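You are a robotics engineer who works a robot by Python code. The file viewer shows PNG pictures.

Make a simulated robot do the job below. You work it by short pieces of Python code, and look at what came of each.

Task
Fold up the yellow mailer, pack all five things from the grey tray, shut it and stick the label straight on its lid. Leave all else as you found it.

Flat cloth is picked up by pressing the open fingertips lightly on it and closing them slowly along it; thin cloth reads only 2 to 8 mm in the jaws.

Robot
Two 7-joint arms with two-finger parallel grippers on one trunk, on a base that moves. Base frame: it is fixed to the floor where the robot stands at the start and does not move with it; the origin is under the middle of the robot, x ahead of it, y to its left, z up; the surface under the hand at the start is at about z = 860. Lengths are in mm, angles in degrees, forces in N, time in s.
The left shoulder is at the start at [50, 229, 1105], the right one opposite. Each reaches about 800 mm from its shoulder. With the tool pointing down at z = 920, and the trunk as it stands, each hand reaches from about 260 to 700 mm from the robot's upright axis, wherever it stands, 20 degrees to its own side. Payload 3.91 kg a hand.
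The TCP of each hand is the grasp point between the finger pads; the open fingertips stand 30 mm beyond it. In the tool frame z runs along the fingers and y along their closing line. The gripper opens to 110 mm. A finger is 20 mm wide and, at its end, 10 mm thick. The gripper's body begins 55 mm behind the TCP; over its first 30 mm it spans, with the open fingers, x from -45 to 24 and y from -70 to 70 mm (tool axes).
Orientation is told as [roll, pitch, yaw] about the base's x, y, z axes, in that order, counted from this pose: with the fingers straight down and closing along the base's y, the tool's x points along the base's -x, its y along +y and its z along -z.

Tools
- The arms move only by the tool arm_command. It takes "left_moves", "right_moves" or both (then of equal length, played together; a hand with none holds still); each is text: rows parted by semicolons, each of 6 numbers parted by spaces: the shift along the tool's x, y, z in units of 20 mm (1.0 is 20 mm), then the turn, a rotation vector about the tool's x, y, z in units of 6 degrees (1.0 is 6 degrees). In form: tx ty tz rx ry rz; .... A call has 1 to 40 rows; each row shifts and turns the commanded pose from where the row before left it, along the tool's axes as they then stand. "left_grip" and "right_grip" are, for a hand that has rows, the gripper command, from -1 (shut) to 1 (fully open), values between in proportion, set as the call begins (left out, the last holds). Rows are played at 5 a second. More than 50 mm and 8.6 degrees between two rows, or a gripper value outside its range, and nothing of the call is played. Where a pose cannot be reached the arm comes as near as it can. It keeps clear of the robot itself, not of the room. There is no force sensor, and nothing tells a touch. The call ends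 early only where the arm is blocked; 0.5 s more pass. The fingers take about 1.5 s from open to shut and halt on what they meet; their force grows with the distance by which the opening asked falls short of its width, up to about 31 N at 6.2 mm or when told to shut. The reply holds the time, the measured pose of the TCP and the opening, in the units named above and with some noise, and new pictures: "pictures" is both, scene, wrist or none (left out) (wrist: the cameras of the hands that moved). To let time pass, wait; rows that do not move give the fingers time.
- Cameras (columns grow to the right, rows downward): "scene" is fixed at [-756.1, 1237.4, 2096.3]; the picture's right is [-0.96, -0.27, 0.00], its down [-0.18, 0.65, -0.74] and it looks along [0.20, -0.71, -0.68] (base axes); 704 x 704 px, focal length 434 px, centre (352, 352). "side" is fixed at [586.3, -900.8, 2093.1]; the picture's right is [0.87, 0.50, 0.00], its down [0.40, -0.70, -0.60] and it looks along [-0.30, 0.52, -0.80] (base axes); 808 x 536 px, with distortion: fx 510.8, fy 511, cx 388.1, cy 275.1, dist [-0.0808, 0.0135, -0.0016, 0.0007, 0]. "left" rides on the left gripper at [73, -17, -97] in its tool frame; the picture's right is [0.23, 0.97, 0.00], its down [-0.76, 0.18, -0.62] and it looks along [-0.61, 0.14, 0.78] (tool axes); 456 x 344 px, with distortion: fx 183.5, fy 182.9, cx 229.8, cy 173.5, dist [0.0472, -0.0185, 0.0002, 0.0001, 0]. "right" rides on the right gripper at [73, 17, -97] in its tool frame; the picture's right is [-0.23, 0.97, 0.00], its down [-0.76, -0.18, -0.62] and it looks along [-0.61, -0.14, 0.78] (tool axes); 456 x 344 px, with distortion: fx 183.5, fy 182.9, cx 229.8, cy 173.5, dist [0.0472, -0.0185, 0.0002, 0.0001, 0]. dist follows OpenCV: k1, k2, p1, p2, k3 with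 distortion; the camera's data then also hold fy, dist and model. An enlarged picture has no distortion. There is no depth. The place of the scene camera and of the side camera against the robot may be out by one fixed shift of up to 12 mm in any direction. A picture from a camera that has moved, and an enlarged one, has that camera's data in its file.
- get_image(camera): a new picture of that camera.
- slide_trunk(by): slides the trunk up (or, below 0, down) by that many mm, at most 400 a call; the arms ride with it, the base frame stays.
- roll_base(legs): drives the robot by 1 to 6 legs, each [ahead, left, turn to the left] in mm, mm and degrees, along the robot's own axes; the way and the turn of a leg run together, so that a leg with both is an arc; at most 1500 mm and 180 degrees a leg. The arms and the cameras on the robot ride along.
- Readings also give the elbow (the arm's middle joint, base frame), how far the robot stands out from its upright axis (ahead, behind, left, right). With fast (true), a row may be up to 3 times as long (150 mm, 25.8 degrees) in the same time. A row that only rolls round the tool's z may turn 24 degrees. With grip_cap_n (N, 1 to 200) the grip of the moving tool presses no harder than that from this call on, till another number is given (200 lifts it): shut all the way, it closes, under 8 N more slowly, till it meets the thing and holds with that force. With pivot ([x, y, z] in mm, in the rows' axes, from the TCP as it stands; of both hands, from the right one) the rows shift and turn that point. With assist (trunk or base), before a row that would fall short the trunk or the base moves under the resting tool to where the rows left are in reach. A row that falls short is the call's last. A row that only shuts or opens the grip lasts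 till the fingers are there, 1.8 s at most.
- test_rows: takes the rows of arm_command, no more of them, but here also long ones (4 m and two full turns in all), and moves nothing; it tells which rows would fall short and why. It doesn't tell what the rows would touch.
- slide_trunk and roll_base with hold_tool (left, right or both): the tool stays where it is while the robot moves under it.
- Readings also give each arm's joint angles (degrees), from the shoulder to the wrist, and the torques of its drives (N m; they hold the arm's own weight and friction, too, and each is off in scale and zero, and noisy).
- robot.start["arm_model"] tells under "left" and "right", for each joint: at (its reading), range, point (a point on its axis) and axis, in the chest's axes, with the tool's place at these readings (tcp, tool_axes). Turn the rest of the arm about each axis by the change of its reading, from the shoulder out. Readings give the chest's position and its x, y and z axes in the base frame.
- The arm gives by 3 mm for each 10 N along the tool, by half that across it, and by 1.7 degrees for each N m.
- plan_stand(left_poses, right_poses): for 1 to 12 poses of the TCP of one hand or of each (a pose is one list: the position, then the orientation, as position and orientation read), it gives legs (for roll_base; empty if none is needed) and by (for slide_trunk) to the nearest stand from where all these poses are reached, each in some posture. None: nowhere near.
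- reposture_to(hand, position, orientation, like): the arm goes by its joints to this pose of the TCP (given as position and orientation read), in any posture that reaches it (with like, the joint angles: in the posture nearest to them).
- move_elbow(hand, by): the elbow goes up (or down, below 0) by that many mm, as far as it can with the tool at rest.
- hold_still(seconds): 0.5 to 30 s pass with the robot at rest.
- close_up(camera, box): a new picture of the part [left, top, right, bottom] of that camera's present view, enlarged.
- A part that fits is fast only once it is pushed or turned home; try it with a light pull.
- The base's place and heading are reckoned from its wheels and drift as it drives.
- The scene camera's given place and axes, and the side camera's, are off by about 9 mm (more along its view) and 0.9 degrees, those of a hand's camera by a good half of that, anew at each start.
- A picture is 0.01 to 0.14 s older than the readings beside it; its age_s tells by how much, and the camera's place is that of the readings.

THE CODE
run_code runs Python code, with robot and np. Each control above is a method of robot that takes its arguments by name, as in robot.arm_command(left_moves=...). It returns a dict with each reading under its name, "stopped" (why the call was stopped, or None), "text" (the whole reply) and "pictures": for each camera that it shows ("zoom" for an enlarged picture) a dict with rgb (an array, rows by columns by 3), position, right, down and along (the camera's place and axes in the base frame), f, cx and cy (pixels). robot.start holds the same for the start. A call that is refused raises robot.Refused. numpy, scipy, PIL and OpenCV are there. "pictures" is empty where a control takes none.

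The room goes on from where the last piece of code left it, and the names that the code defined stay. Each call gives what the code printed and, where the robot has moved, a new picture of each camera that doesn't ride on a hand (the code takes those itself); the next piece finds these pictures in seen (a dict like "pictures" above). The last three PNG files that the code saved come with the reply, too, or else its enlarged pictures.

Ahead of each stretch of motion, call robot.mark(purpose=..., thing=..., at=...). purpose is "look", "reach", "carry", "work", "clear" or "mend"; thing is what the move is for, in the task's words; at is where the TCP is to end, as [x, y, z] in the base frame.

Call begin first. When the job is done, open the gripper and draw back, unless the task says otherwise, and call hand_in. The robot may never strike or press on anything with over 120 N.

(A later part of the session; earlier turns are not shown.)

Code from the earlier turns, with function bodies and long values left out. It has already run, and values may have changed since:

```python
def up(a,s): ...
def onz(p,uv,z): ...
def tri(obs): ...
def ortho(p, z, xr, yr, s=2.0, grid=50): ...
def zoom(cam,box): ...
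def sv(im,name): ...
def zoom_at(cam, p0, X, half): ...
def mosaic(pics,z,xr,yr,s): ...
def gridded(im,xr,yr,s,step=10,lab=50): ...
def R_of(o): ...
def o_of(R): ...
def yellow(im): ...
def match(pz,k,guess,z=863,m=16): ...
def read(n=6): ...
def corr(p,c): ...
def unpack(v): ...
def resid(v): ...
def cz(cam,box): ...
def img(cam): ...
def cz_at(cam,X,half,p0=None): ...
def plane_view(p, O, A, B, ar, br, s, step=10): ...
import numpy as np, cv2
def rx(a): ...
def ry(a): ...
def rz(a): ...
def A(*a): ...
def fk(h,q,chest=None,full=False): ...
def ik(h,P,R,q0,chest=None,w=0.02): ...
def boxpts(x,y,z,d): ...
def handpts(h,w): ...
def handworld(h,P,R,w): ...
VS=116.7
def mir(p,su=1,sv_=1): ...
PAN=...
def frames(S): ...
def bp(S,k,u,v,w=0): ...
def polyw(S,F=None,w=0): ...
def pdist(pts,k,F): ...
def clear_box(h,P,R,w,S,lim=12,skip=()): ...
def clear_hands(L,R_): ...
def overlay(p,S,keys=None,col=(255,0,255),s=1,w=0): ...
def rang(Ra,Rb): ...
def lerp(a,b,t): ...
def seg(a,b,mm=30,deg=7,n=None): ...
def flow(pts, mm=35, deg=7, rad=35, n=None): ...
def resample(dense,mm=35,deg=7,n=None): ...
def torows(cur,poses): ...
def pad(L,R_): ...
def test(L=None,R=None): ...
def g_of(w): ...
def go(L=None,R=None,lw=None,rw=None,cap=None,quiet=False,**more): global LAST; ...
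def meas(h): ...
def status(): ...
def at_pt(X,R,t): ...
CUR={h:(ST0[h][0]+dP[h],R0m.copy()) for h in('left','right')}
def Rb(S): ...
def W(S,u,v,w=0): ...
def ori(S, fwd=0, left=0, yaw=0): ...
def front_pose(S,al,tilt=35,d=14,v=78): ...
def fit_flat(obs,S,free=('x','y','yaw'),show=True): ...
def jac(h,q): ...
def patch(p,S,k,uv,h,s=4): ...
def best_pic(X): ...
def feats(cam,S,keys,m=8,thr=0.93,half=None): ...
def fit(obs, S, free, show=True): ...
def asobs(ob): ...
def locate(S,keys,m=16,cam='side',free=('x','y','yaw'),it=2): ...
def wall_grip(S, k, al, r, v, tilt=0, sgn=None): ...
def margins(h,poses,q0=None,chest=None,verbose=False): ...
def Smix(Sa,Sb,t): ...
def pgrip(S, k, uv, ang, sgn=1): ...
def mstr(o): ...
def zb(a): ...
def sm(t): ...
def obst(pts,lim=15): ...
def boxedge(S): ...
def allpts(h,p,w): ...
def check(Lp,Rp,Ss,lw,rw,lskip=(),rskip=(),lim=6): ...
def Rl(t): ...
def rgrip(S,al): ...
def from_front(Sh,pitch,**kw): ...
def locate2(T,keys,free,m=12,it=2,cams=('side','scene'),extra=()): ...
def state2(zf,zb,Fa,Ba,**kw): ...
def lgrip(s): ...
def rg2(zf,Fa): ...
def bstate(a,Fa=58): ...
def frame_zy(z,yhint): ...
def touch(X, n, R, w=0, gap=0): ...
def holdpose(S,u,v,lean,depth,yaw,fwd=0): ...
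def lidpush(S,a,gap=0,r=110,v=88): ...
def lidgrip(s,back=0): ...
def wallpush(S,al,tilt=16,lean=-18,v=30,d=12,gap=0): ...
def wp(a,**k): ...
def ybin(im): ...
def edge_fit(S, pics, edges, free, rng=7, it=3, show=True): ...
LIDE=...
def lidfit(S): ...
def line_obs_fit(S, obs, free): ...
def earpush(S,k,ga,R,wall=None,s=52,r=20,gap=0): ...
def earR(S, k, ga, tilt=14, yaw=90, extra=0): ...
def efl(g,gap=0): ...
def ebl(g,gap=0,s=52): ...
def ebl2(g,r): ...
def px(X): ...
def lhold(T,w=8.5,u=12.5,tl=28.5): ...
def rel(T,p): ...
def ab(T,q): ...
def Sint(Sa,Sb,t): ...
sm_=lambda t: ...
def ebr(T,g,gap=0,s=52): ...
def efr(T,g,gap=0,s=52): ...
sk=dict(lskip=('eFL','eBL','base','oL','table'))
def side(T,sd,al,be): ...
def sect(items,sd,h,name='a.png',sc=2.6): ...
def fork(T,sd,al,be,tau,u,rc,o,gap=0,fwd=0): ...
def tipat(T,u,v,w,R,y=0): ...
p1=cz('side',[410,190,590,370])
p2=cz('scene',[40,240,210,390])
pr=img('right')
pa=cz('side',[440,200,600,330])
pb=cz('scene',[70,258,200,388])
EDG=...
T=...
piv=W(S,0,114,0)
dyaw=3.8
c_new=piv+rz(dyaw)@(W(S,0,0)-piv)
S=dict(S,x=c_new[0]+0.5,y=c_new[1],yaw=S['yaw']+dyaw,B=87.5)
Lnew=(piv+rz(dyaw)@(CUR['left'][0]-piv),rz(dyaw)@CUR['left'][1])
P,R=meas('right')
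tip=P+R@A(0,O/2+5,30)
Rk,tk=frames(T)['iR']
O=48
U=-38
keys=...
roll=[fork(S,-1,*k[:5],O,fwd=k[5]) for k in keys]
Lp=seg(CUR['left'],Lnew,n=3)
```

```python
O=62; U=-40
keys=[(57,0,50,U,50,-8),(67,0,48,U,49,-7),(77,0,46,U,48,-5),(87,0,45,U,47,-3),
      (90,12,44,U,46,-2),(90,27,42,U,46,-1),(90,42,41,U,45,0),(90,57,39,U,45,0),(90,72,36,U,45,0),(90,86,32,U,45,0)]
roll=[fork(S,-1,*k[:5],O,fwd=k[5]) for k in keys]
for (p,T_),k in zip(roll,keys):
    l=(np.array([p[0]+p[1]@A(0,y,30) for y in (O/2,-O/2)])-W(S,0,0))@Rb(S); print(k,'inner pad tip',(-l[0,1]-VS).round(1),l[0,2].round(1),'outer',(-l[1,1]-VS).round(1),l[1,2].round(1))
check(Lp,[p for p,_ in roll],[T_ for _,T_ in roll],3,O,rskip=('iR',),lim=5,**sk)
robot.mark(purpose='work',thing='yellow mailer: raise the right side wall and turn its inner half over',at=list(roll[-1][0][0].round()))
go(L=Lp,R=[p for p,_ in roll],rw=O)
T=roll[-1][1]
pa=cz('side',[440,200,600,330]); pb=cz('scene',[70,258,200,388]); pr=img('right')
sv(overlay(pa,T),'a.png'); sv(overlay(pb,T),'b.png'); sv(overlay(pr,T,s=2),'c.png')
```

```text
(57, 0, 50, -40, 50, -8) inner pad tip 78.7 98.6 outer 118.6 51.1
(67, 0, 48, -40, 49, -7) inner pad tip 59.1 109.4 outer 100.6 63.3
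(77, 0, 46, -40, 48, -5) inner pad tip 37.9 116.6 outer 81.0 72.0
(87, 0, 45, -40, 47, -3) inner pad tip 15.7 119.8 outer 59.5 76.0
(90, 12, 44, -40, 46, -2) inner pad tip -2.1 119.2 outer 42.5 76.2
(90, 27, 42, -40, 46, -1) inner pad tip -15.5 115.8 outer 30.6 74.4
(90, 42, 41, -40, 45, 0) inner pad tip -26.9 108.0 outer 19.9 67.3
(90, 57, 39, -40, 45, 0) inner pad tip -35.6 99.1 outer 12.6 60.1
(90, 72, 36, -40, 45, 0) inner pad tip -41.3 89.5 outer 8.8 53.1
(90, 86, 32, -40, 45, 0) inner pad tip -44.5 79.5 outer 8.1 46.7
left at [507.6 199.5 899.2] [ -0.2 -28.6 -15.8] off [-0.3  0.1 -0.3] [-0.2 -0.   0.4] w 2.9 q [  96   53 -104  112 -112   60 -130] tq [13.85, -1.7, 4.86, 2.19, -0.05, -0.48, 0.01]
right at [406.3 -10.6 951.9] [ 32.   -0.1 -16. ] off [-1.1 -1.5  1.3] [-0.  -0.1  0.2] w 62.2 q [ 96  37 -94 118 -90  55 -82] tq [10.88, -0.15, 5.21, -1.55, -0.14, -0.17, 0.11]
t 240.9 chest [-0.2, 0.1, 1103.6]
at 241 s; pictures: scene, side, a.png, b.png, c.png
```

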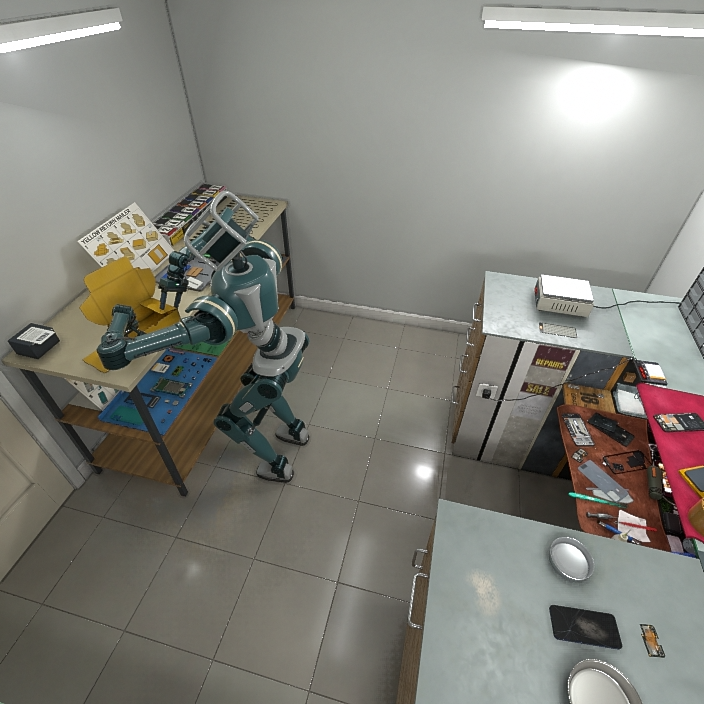

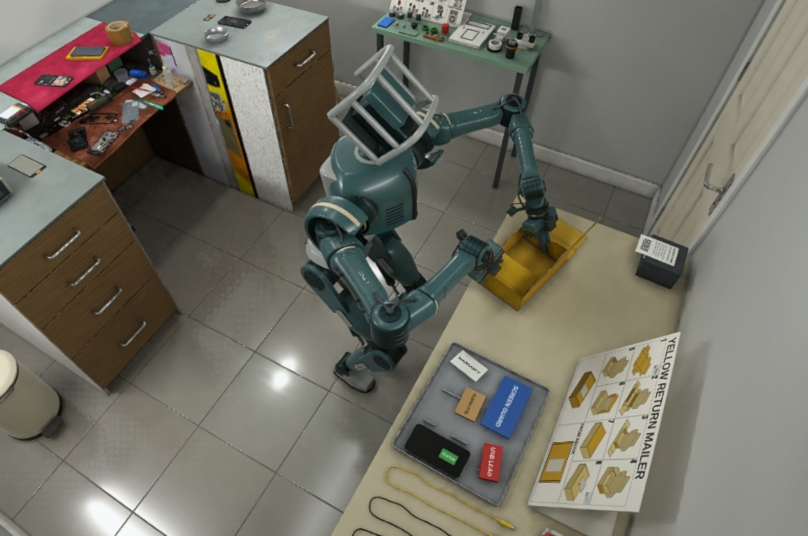

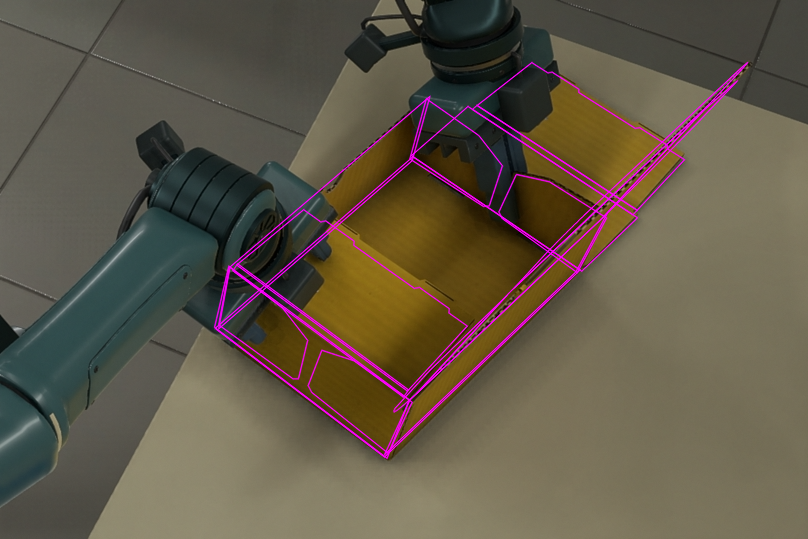

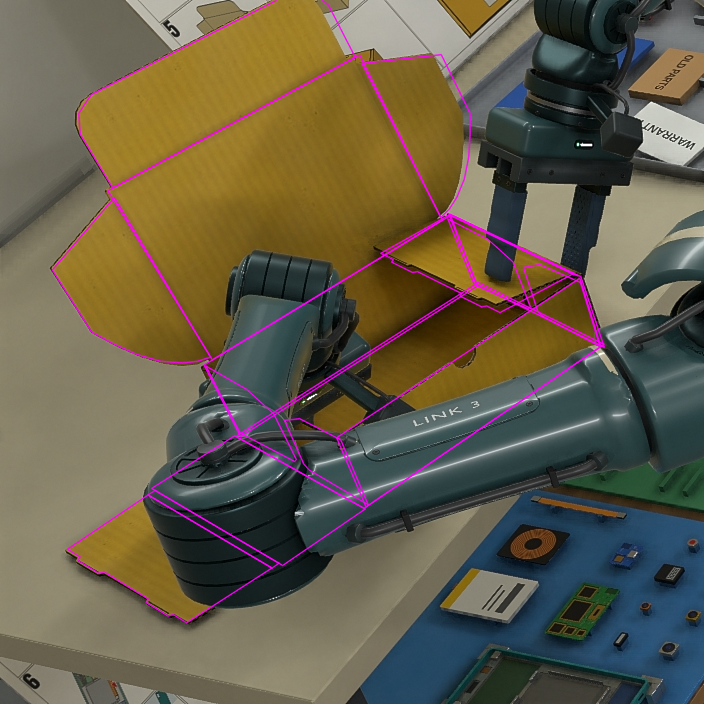

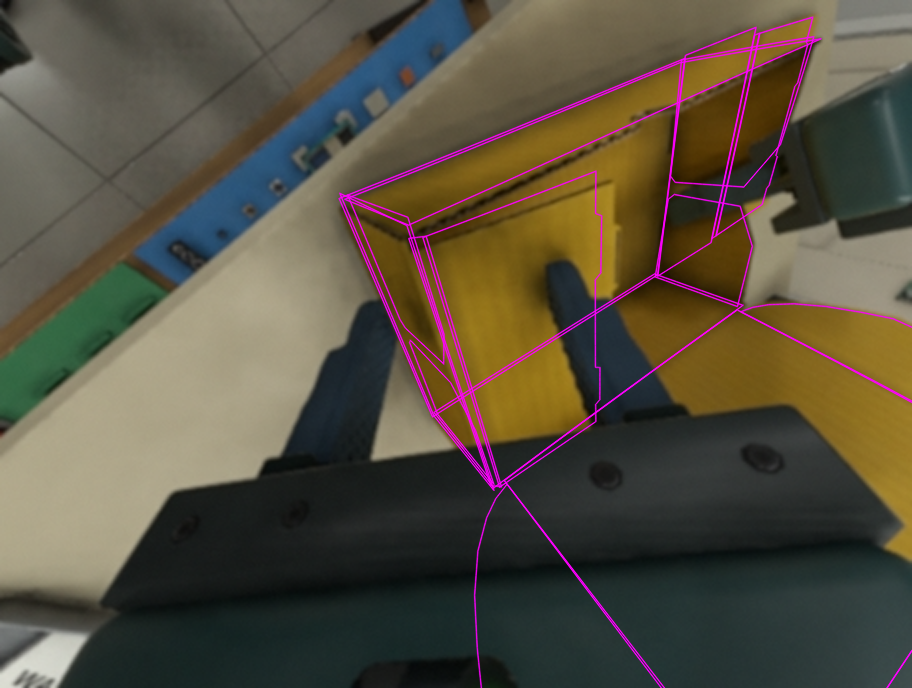

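```python
EDG2=[e for e in LIDE if e[0] not in ('eBL','eBR')]+[('iL',5,6),('iL',10,11),('oL',2,3),('oR',3,0),('B',0,1)]
T=edge_fit(T,[pa,pb],EDG2,('x','y','yaw','B'),rng=6,it=3)
pz=cz('right',[150,60,330,230]); sv(overlay(pz,T,keys=['oR','sR','iR','F']),'a.png'); sv(pz['rgb'],'b.png')
pz2=cz('scene',[130,290,195,335]); sv(overlay(pz2,T,keys=['oR','sR','iR','F']),'c.png')
```

```text
{'x': 480.0, 'y': 90.3, 'yaw': -15.2, 'B': 87.3} n 85 rms 1.69
at 241 s; pictures: a.png, b.png, c.png
```

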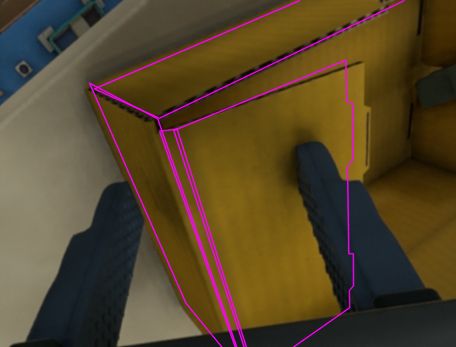

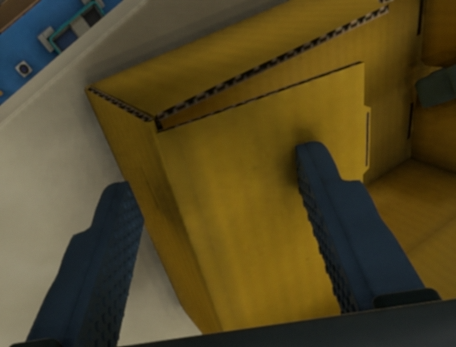

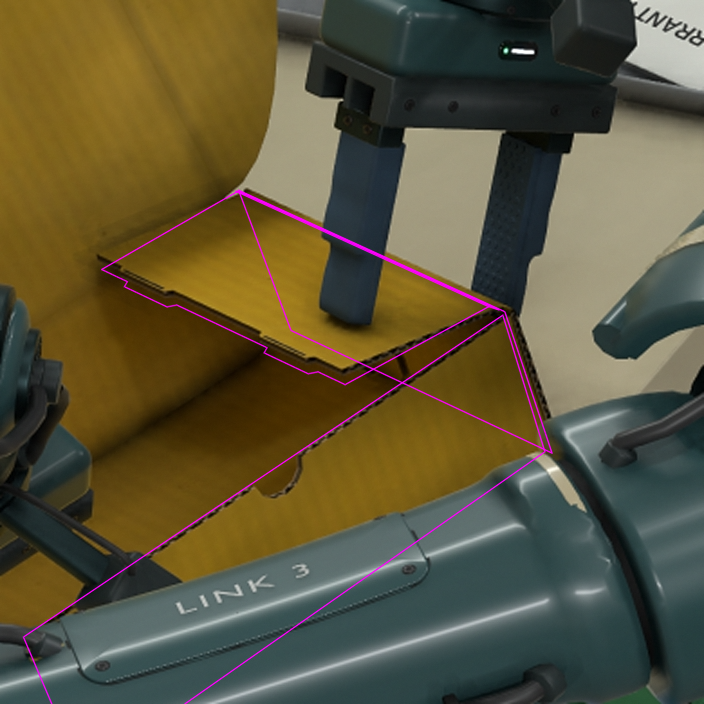

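```python
S=dict(S,x=T['x'],y=T['y'],yaw=T['yaw'],B=87.3)
def outer_t(T,sd,p,o):
    f=handpts('right',o)['f-' if sd<0 else 'f+']@p[1].T+p[0]; l=(f-W(T,0,0))@Rb(T); m=l[:,2]<72
    return (sd*l[m,1]-VS).min()
def fork2(T,sd,be,tau,u,o,t_out):
    lo,hi=25,66
    for i in range(14):
        rc=(lo+hi)/2; p,T2=fork(T,sd,90,be,tau,u,rc,o)
        if outer_t(T,sd,p,o)>t_out: lo=rc
        else: hi=rc
    return p,T2,rc
P,R=CUR['right']; U=float(((P+R@A(0,O/2+5,30)-W(S,0,0))@Rb(S))[0]); print('U',U)
O=47
st=[fork2(S,-1,be,tau,U,O,t) for be,tau,t in ((95,25,2.5),(103,18,2),(110,11,2),(116,5,2),(121,0,3))]
print([round(x[2],1) for x in st], np.linalg.norm(st[0][0][0]-P))
check(None,[x[0] for x in st],[x[1] for x in st],3,O,rskip=('iR','oR','sR','eFR'),lim=8,**sk)
robot.mark(purpose='work',thing='yellow mailer: roll the right inner wall down',at=list(st[-1][0][0].round()))
go(R=[x[0] for x in st],rw=O)
T=st[-1][1]
pa=cz('side',[440,200,600,330]); pz2=cz('scene',[130,290,195,335]); pr=img('right')
sv(overlay(pa,T,w=-3),'a.png'); sv(overlay(pz2,T,keys=['oR','sR','iR','F'],w=-3),'b.png'); sv(overlay(pr,T,s=2,keys=['oR','sR','iR','F','base'],w=-3),'c.png')
```

```text
U -43.26648215208342
[40.0, 42.9, 45.5, 47.8, 48.6] 4.879518575235112
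left at [507.6 199.1 899.2] [ -0.1 -28.6 -15.8] off [-0.3 -0.3 -0.3] [-0.1 -0.1  0.5] w 2.9 q [  96   53 -104  112 -112   60 -130] tq [13.66, -0.23, 5.13, 1.55, -0.21, -0.53, -0.03]
right at [413.2   7.6 945.4] [ -0.4   0.  -15.2] off [ 0.1 -1.2  1.1] [-0.4  0.1  0. ] w 47.0 q [103  14 -99  97 -78  83 -84] tq [11.82, -0.18, 4.76, -1.47, 0.12, 0.04, 0.04]
t 242.3 chest [-0.2, -0.2, 1103.6]
at 242 s; pictures: scene, side, a.png, b.png, c.png
```

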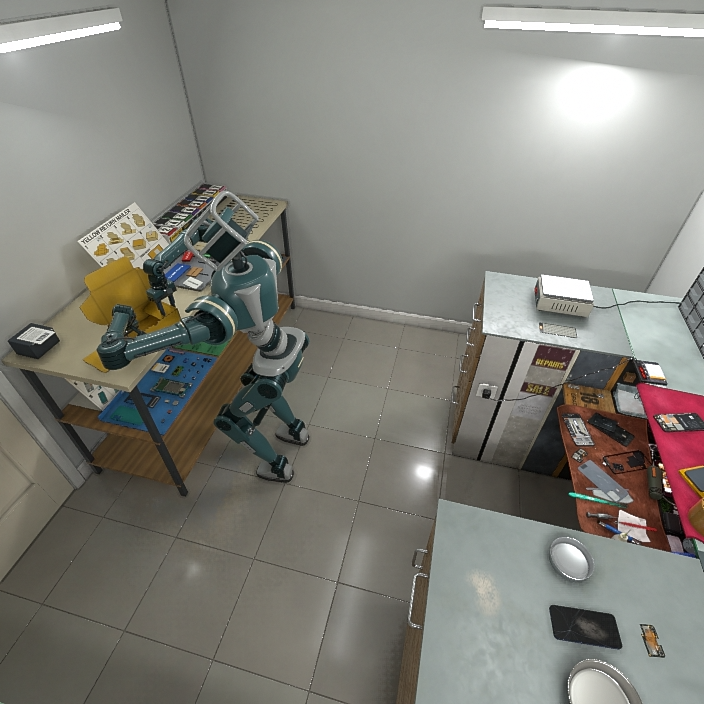

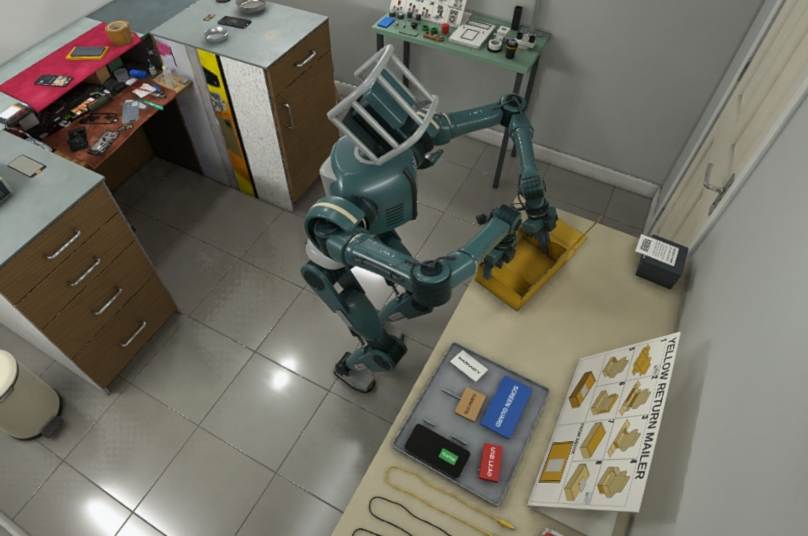

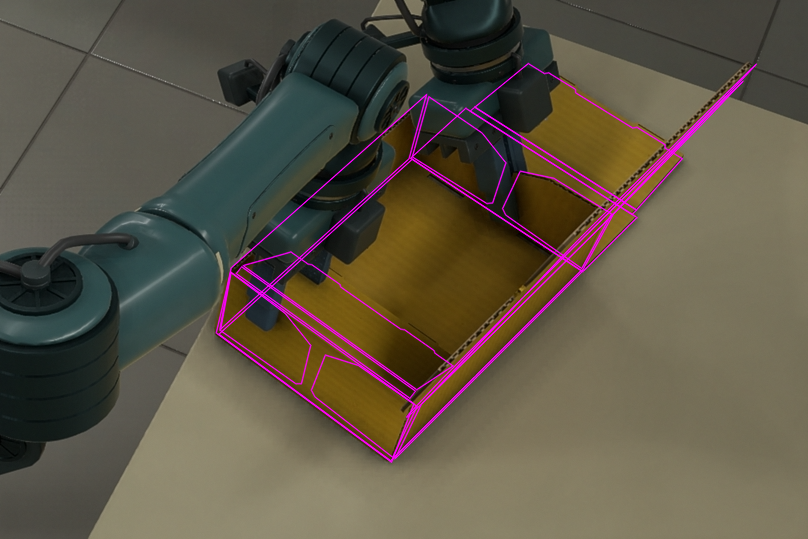

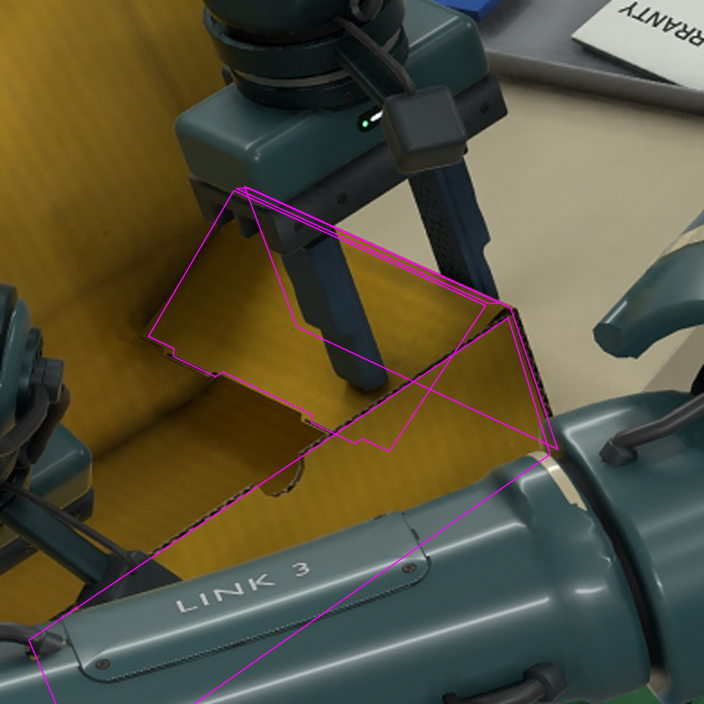

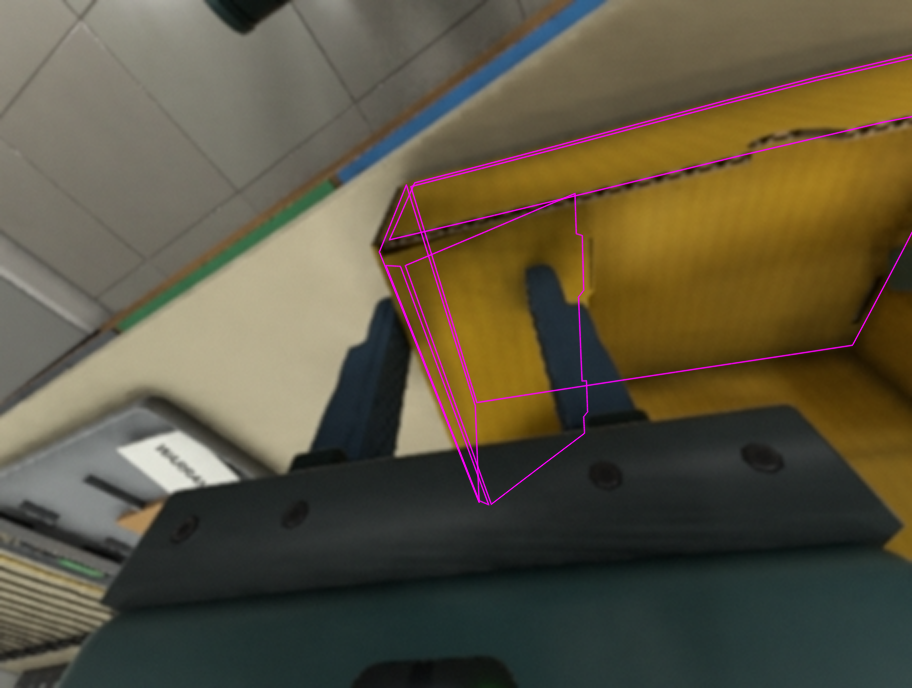

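```python
def vert(T,sd,u,t_c,w): return at_pt(W(T,u,sd*(VS+t_c),w),ori(T,0,0,0),(0,0,30))
l=(CUR['right'][0]+CUR['right'][1]@A(0,0,30)-W(S,0,0))@Rb(S); tc=-l[1]-VS; print(l,tc)
robot.mark(purpose='work',thing='yellow mailer: press the right inner wall against the ears',at=list(vert(S,-1,U,-3,16)[0].round()))
go(R=[vert(S,-1,U,tc+3,l[2]-6.5),vert(S,-1,U,tc+7,l[2]-13)],quiet=True)
go(R=[vert(S,-1,U,tc+9,31),vert(S,-1,U,tc+13,26),vert(S,-1,U,-4,22)],rw=30)
pr0=img('right'); pz0=cz('scene',[130,290,195,335])
sv(up(pr0['rgb'],2),'a.png'); sv(pz0['rgb'],'b.png')
```

```text
[-43.27 -96.2   52.2 ] -20.500488493616118
left at [507.3 198.9 899.2] [ -0.1 -28.4 -15.9] off [-0.6 -0.5 -0.3] [-0.1  0.1  0.4] w 2.9 q [  96   53 -104  112 -112   60 -130] tq [13.96, -0.33, 4.98, 0.54, -0.72, -0.16, -0.01]
right at [410.1  -7.3 917.4] [  0.1  -0.1 -15.2] off [ 1.4 -0.2  3.3] [ 0.1 -0.1  0. ] w 30.6 q [ 101   16 -101  100  -81   80  -83] tq [10.72, 1.36, 4.21, -0.61, 0.01, 0.72, 0.02]
t 244.0 chest [-0.2, -0.0, 1103.6]
at 244 s; pictures: scene, side, a.png, b.png
```

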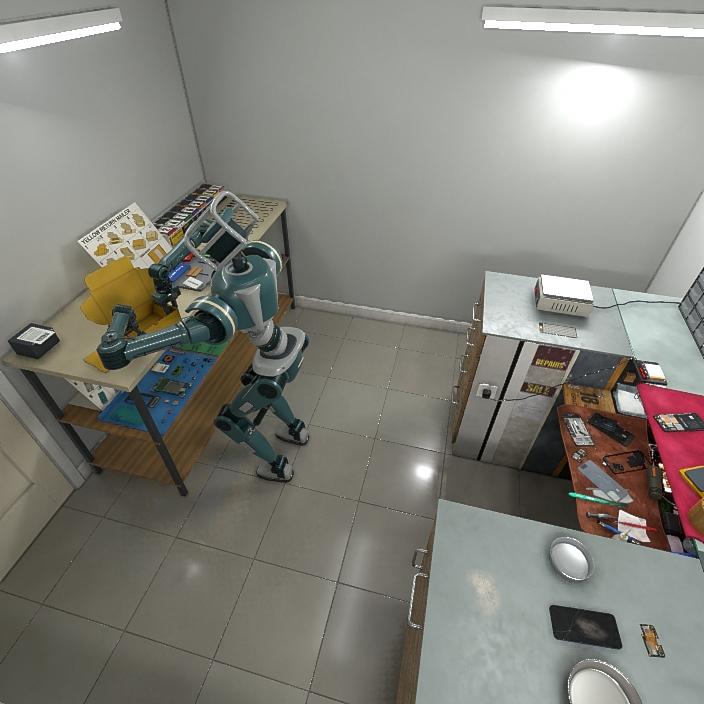

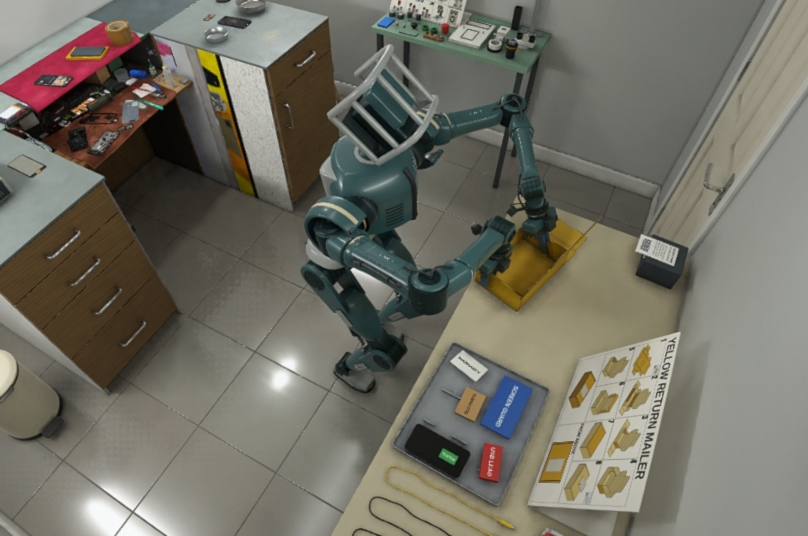

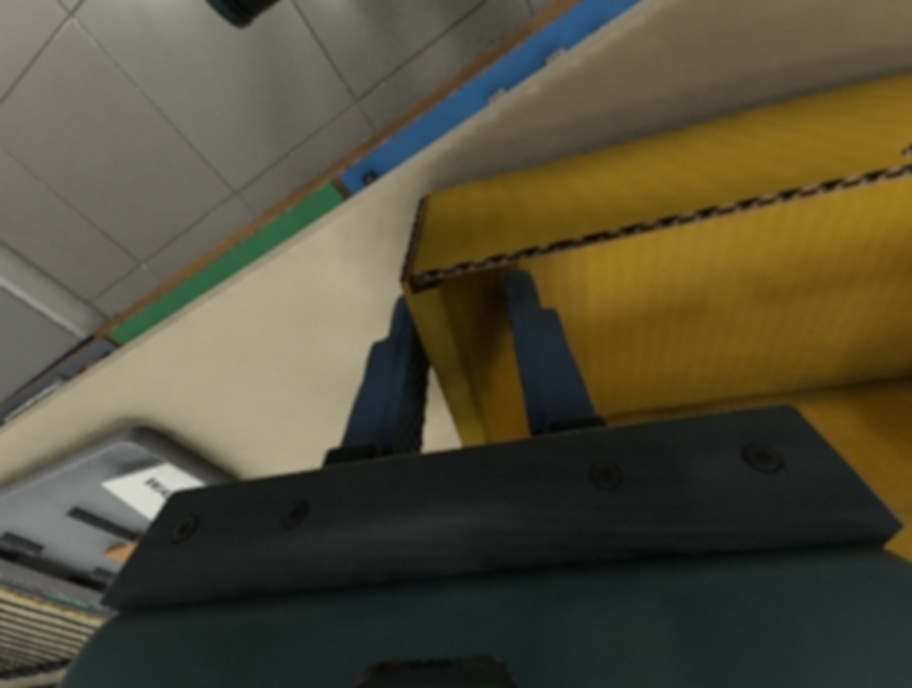

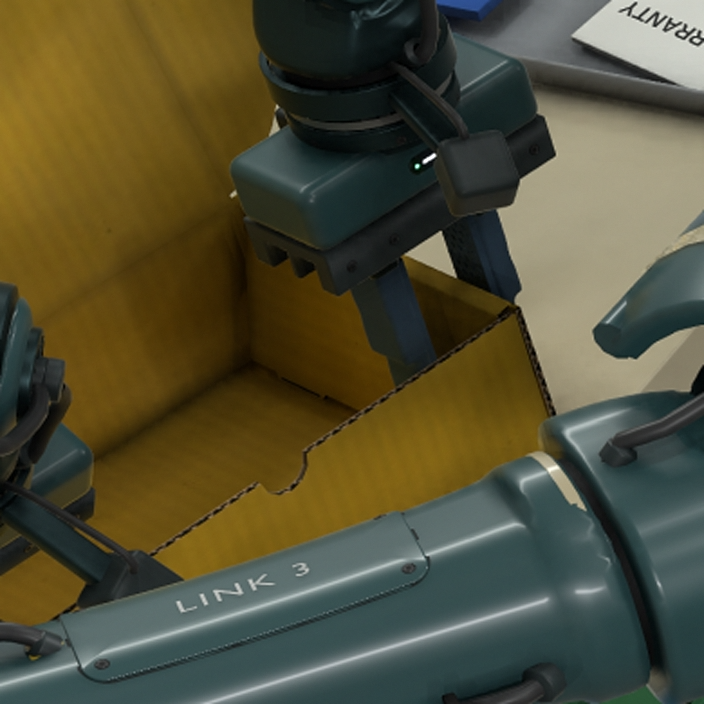

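```python
robot.mark(purpose='work',thing='yellow mailer: press the right inner wall against the ears and its top down',at=list(vert(S,-1,U,-2.8,10)[0].round()))
r=go(R=[vert(S,-1,U,-2.8,20),vert(S,-1,U,-2.8,18),vert(S,-1,U,-2.8,16),vert(S,-1,U,-2.8,14),vert(S,-1,U,-2.8,12)],rw=0,cap=200)
print(r['text'][:1500])
pr0=img('right'); pz0=cz('scene',[140,300,185,335]); pl0=img('left')
sv(up(pr0['rgb'],2),'a.png'); sv(pz0['rgb'],'b.png'); sv(cz('side',[465,255,535,320])['rgb'],'c.png')
```

```text
left at [507.5 197.9 900.1] [  0.2 -28.7 -16. ] off [-0.4 -1.5  0.6] [ 0.1 -0.2  0.4] w 3.0 q [  96   53 -104  112 -112   60 -130] tq [13.9, 0.98, 4.92, 0.48, -0.63, 0.16, 0.03]
right at [409.7  -9.1 917.5] [  1.4  -0.2 -15.2] off [ 1.3 -0.9 13.4] [ 1.3 -0.6  0. ] w 20.6 q [ 100   18 -101  101  -82   79  -83] tq [2.76, -1.25, -1.72, 0.18, 0.13, 0.3, 0.06]
t 245.2 chest [-0.6, -0.3, 1103.2]
clock: 245.2
left_position: [507.5, 197.9, 900.1]
left_orientation: [0.2, -28.7, -16.0]
left_width: 3.0
left_joint angles: [95.5, 53.2, -103.8, 112.3, -112.5, 60.3, -129.5]
left_joint torques: [13.9, 0.98, 4.92, 0.48, -0.63, 0.16, 0.03]
left_elbow: [252.0, 467.3, 1117.7]
right_position: [409.7, -9.1, 917.5]
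right_orientation: [1.4, -0.2, -15.2]
right_width: 20.6
right_joint angles: [100.3, 17.5, -100.9, 101.1, -82.1, 79.3, -82.8]
right_joint torques: [2.76, -1.25, -1.72, 0.18, 0.13, 0.3, 0.06]
right_elbow: [346.9, -304.6, 1152.8]
right joints allow a turn about the tool's z of: [260.0, -90.0]
trunk travel left (down, up): [-325.0, 178.0]
robot x, y, heading: [4.4, 2.1, 0.1]
stands out: [532.0, 295.0, 531.0, 360.0]
chest position: [-0.6, -0.3, 1103.2]
chest axes: [[1.0, -0.0001, 0.0015], [0.0001, 1.0, 0.0005], [-0.0015, -0.0005, 1.0]]
at 245 s; pictures: scene, side, a.png, b.png, c.png
```

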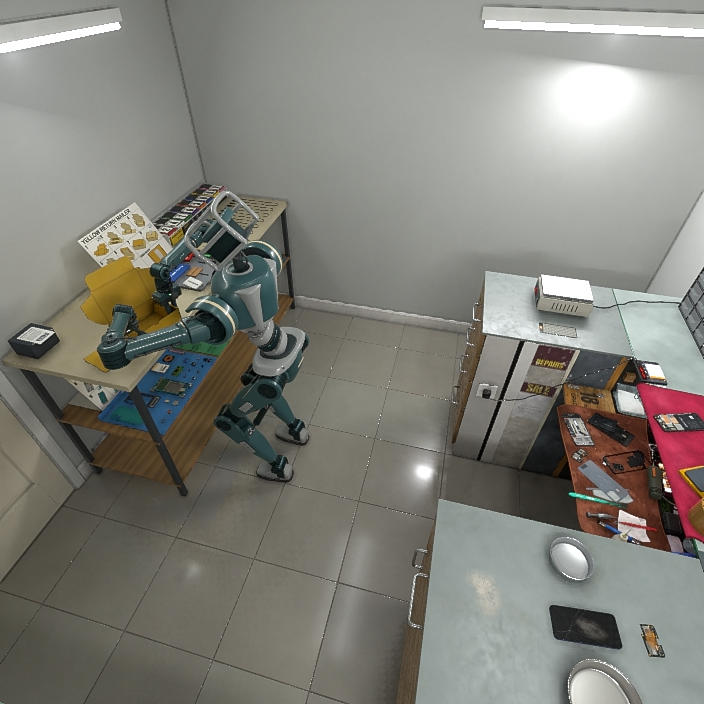

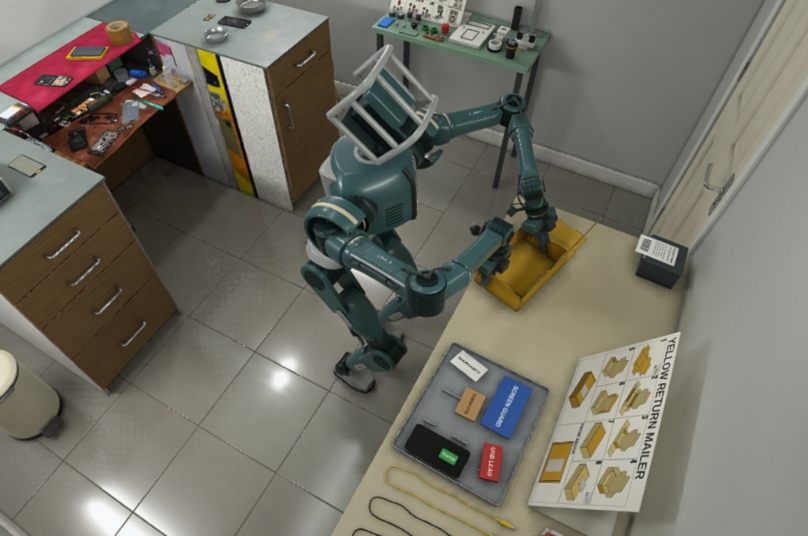

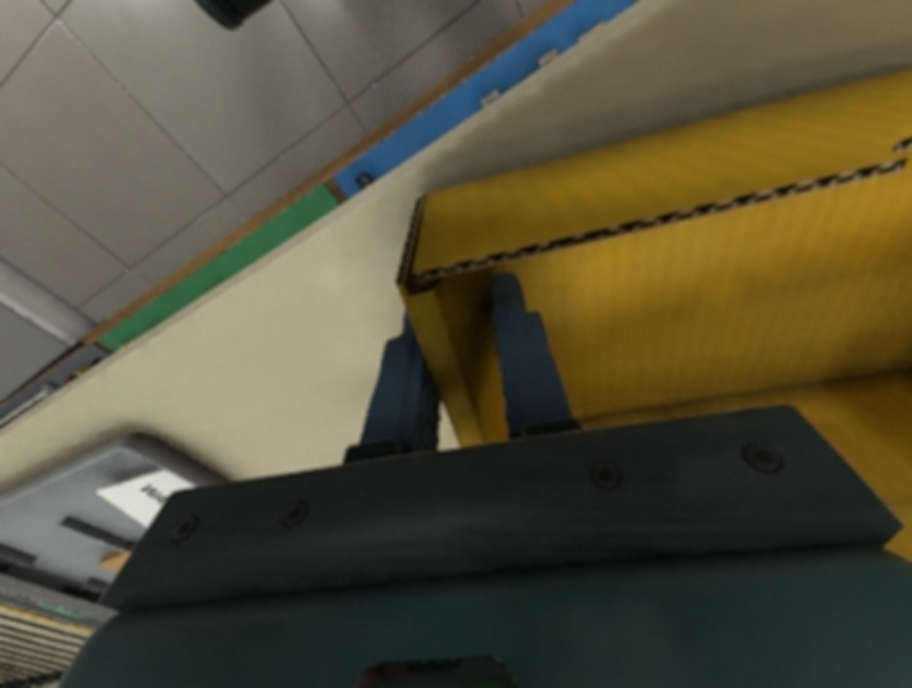

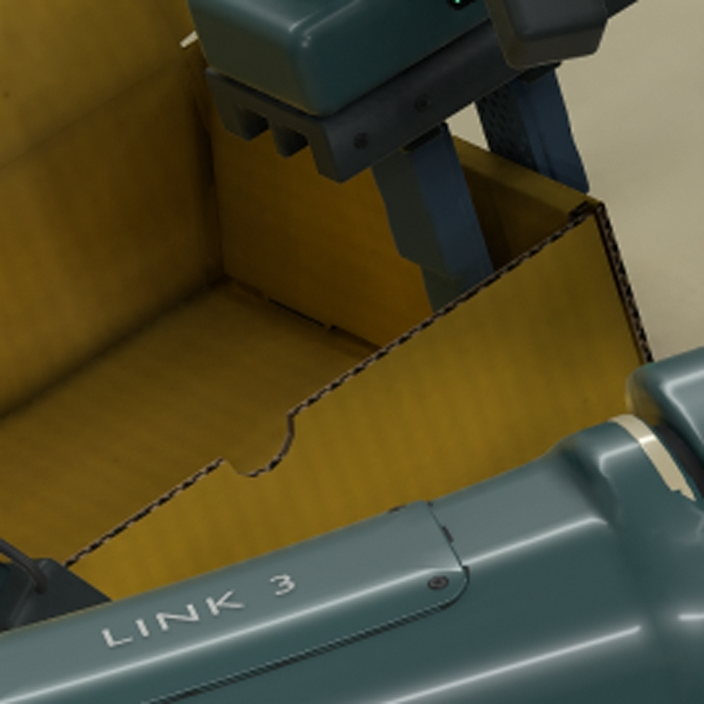

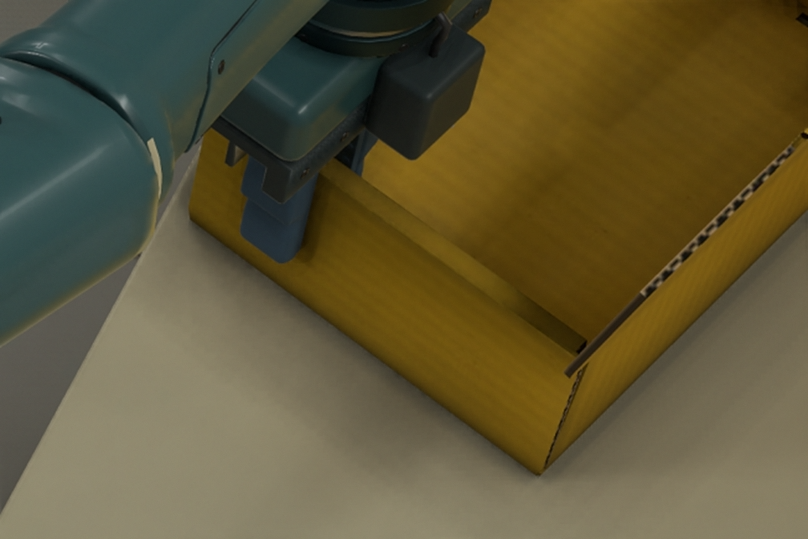

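```python
pa=cz('side',[440,200,600,330]); pb=cz('scene',[70,258,200,388])
T=edge_fit(side(S,-1,88,172),[pa,pb],[e for e in LIDE if e[0] not in ('eBL','eBR')]+[('iL',5,6),('iL',10,11),('oL',2,3)],('x','y','yaw','B'),rng=6,it=3)
pz=cz('right',[180,85,280,235]); pz1=cz('scene',[150,312,172,330]); pz2=cz('side',[500,285,530,315])
def big(p,s=2): return up(p['rgb'],s)
sv(np.hstack([big(pz),overlay(pz,T,keys=['oR','sR','iR','F','eFR'],s=2,w=-3)]),'a.png')
sv(np.hstack([pz1['rgb'],overlay(pz1,T,keys=['iR','base'],w=-3)]),'b.png'); sv(np.hstack([pz2['rgb'],overlay(pz2,T,keys=['oR','sR','iR','B'],w=-3)]),'c.png')
```

```text
{'x': 478.7, 'y': 86.4, 'yaw': -15.3, 'B': 87.1} n 68 rms 1.7
at 245 s; pictures: a.png, b.png, c.png
```

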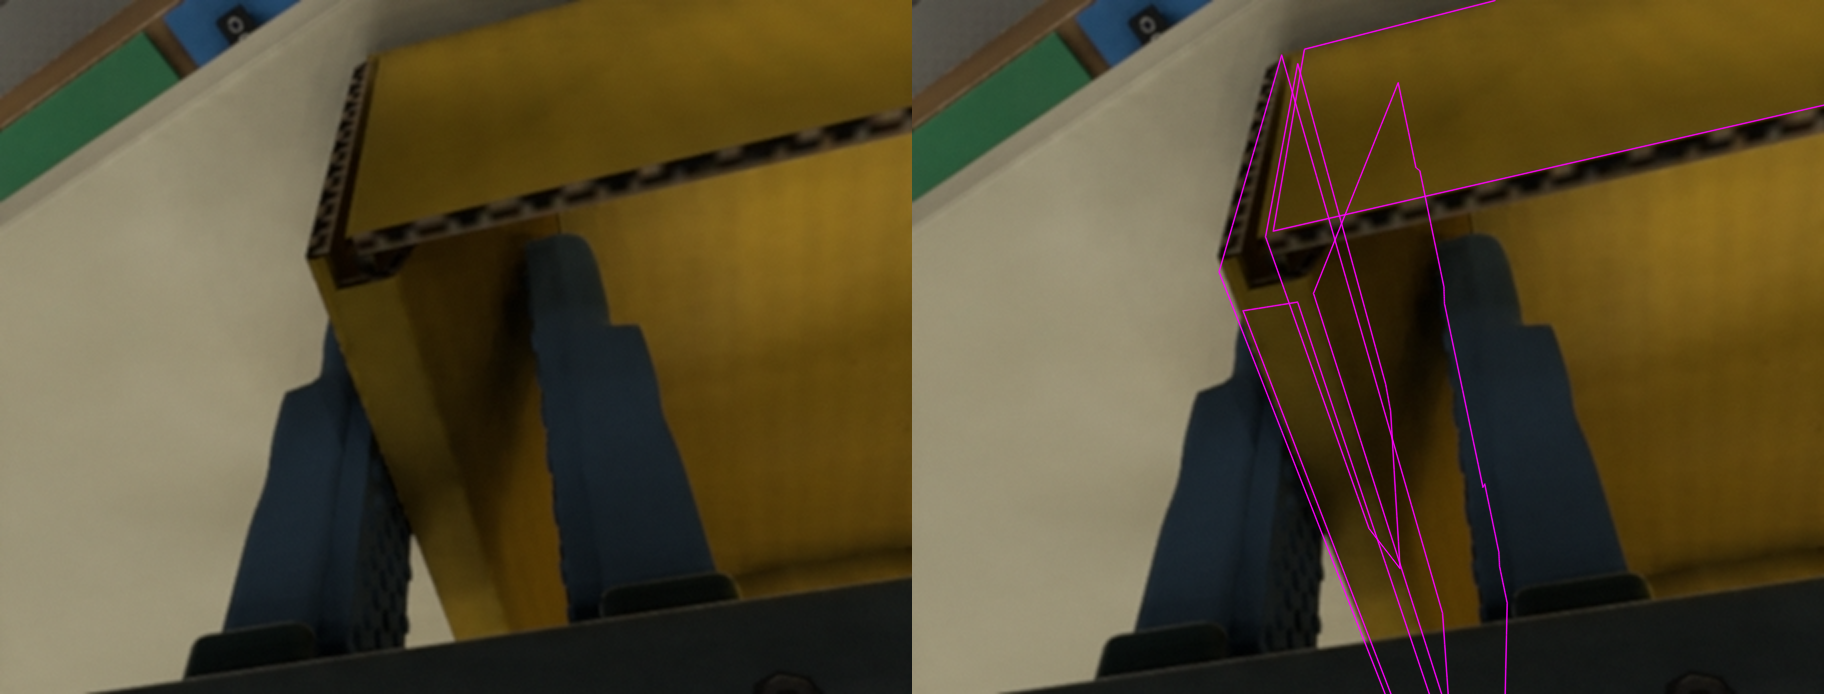

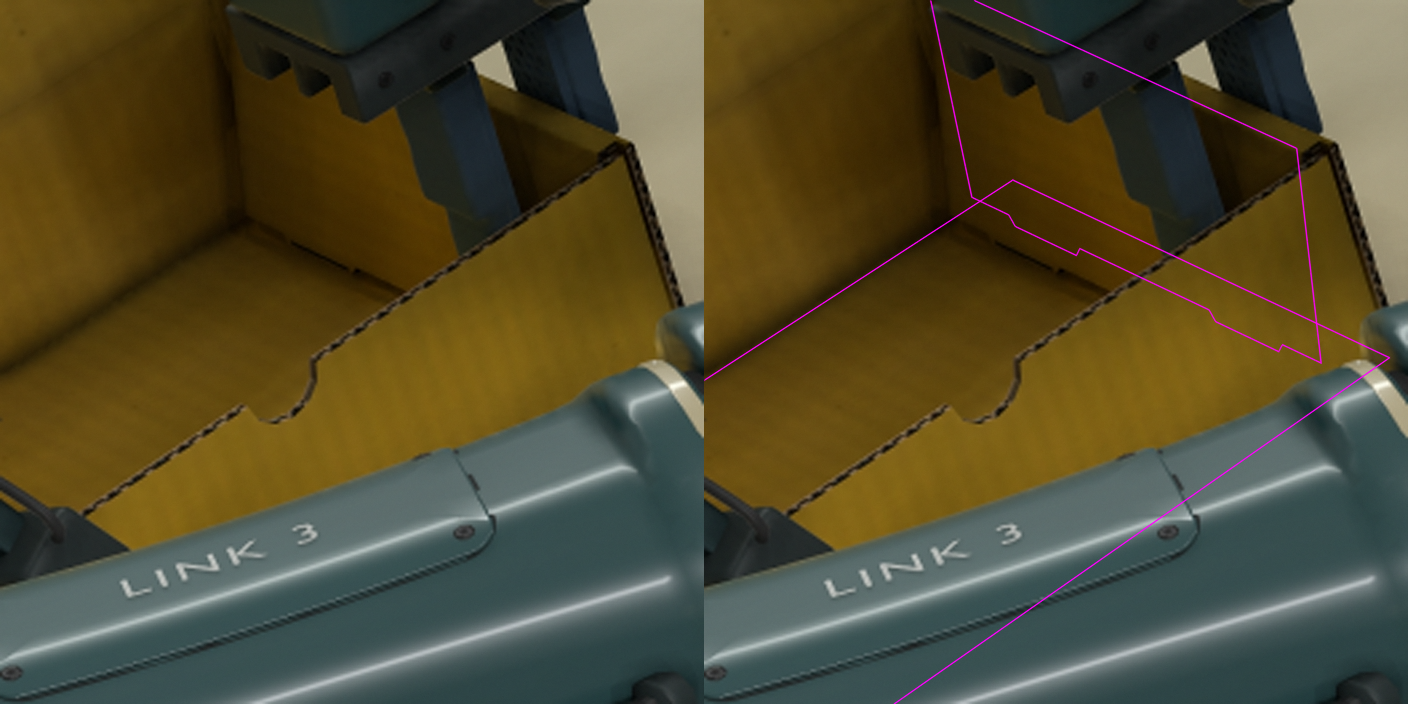

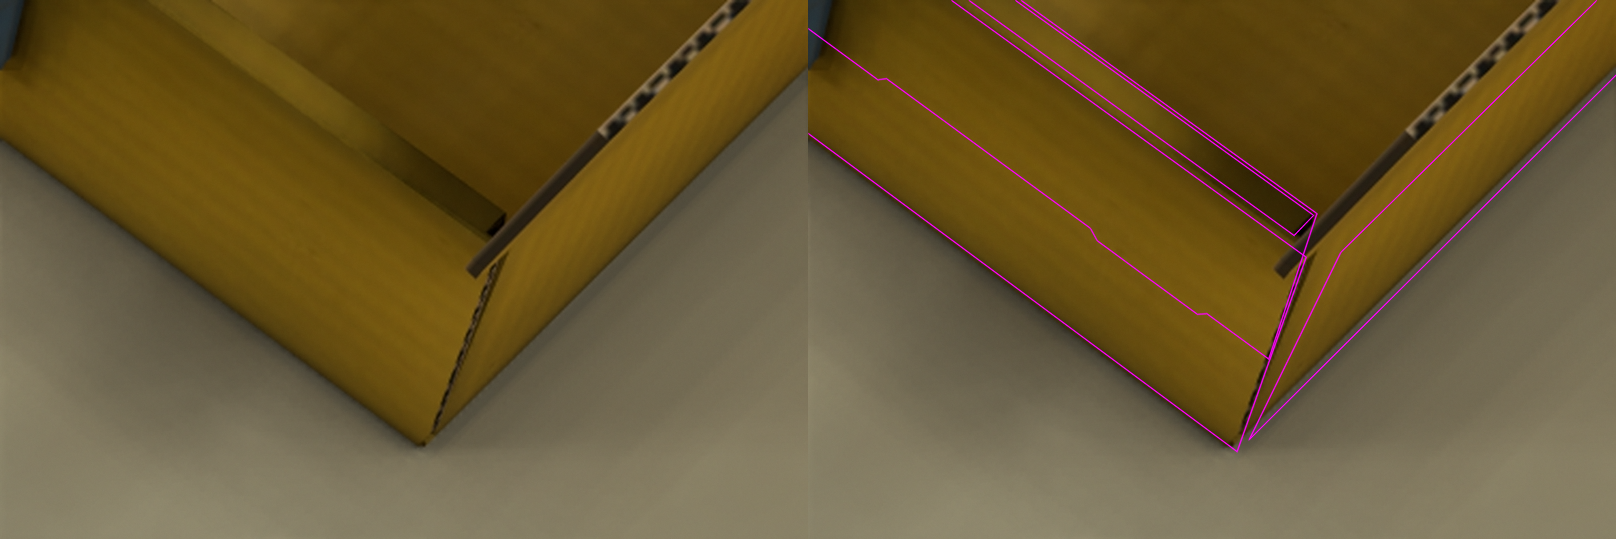

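```python
S=dict(S,x=T['x'],y=T['y'],yaw=T['yaw'])
P,R=meas('right'); c=CUR['right']
tgt=(A(c[0][0],c[0][1],P[2]+0.5),c[1])
robot.mark(purpose='work',thing='yellow mailer: press the right inner wall out against the ears',at=list(tgt[0].round()))
go(R=seg(c,tgt,n=3)+[tgt])
pz=cz('right',[180,85,280,235]); pz1=cz('scene',[150,312,172,330])
sv(up(pz['rgb'],2),'a.png'); sv(pz1['rgb'],'b.png')
```

```text
left at [507.4 199.4 899.9] [ -0.1 -28.6 -16. ] off [-0.5  0.   0.4] [-0.1 -0.1  0.3] w 3.1 q [  96   53 -104  112 -112   60 -130] tq [13.63, 1.03, 4.98, 0.09, -0.74, -0.06, -0.08]
right at [408.6  -9.8 919.2] [  1.1  -0.3 -15.2] off [ 0.2 -1.6  1.2] [ 1.  -0.6  0. ] w 19.9 q [ 101   18 -101  101  -82   80  -83] tq [11.3, 0.5, 4.27, -0.8, 0.38, 1.16, 0.0]
t 246.2 chest [-0.3, -0.0, 1103.6]
at 246 s; pictures: scene, side, a.png, b.png
```

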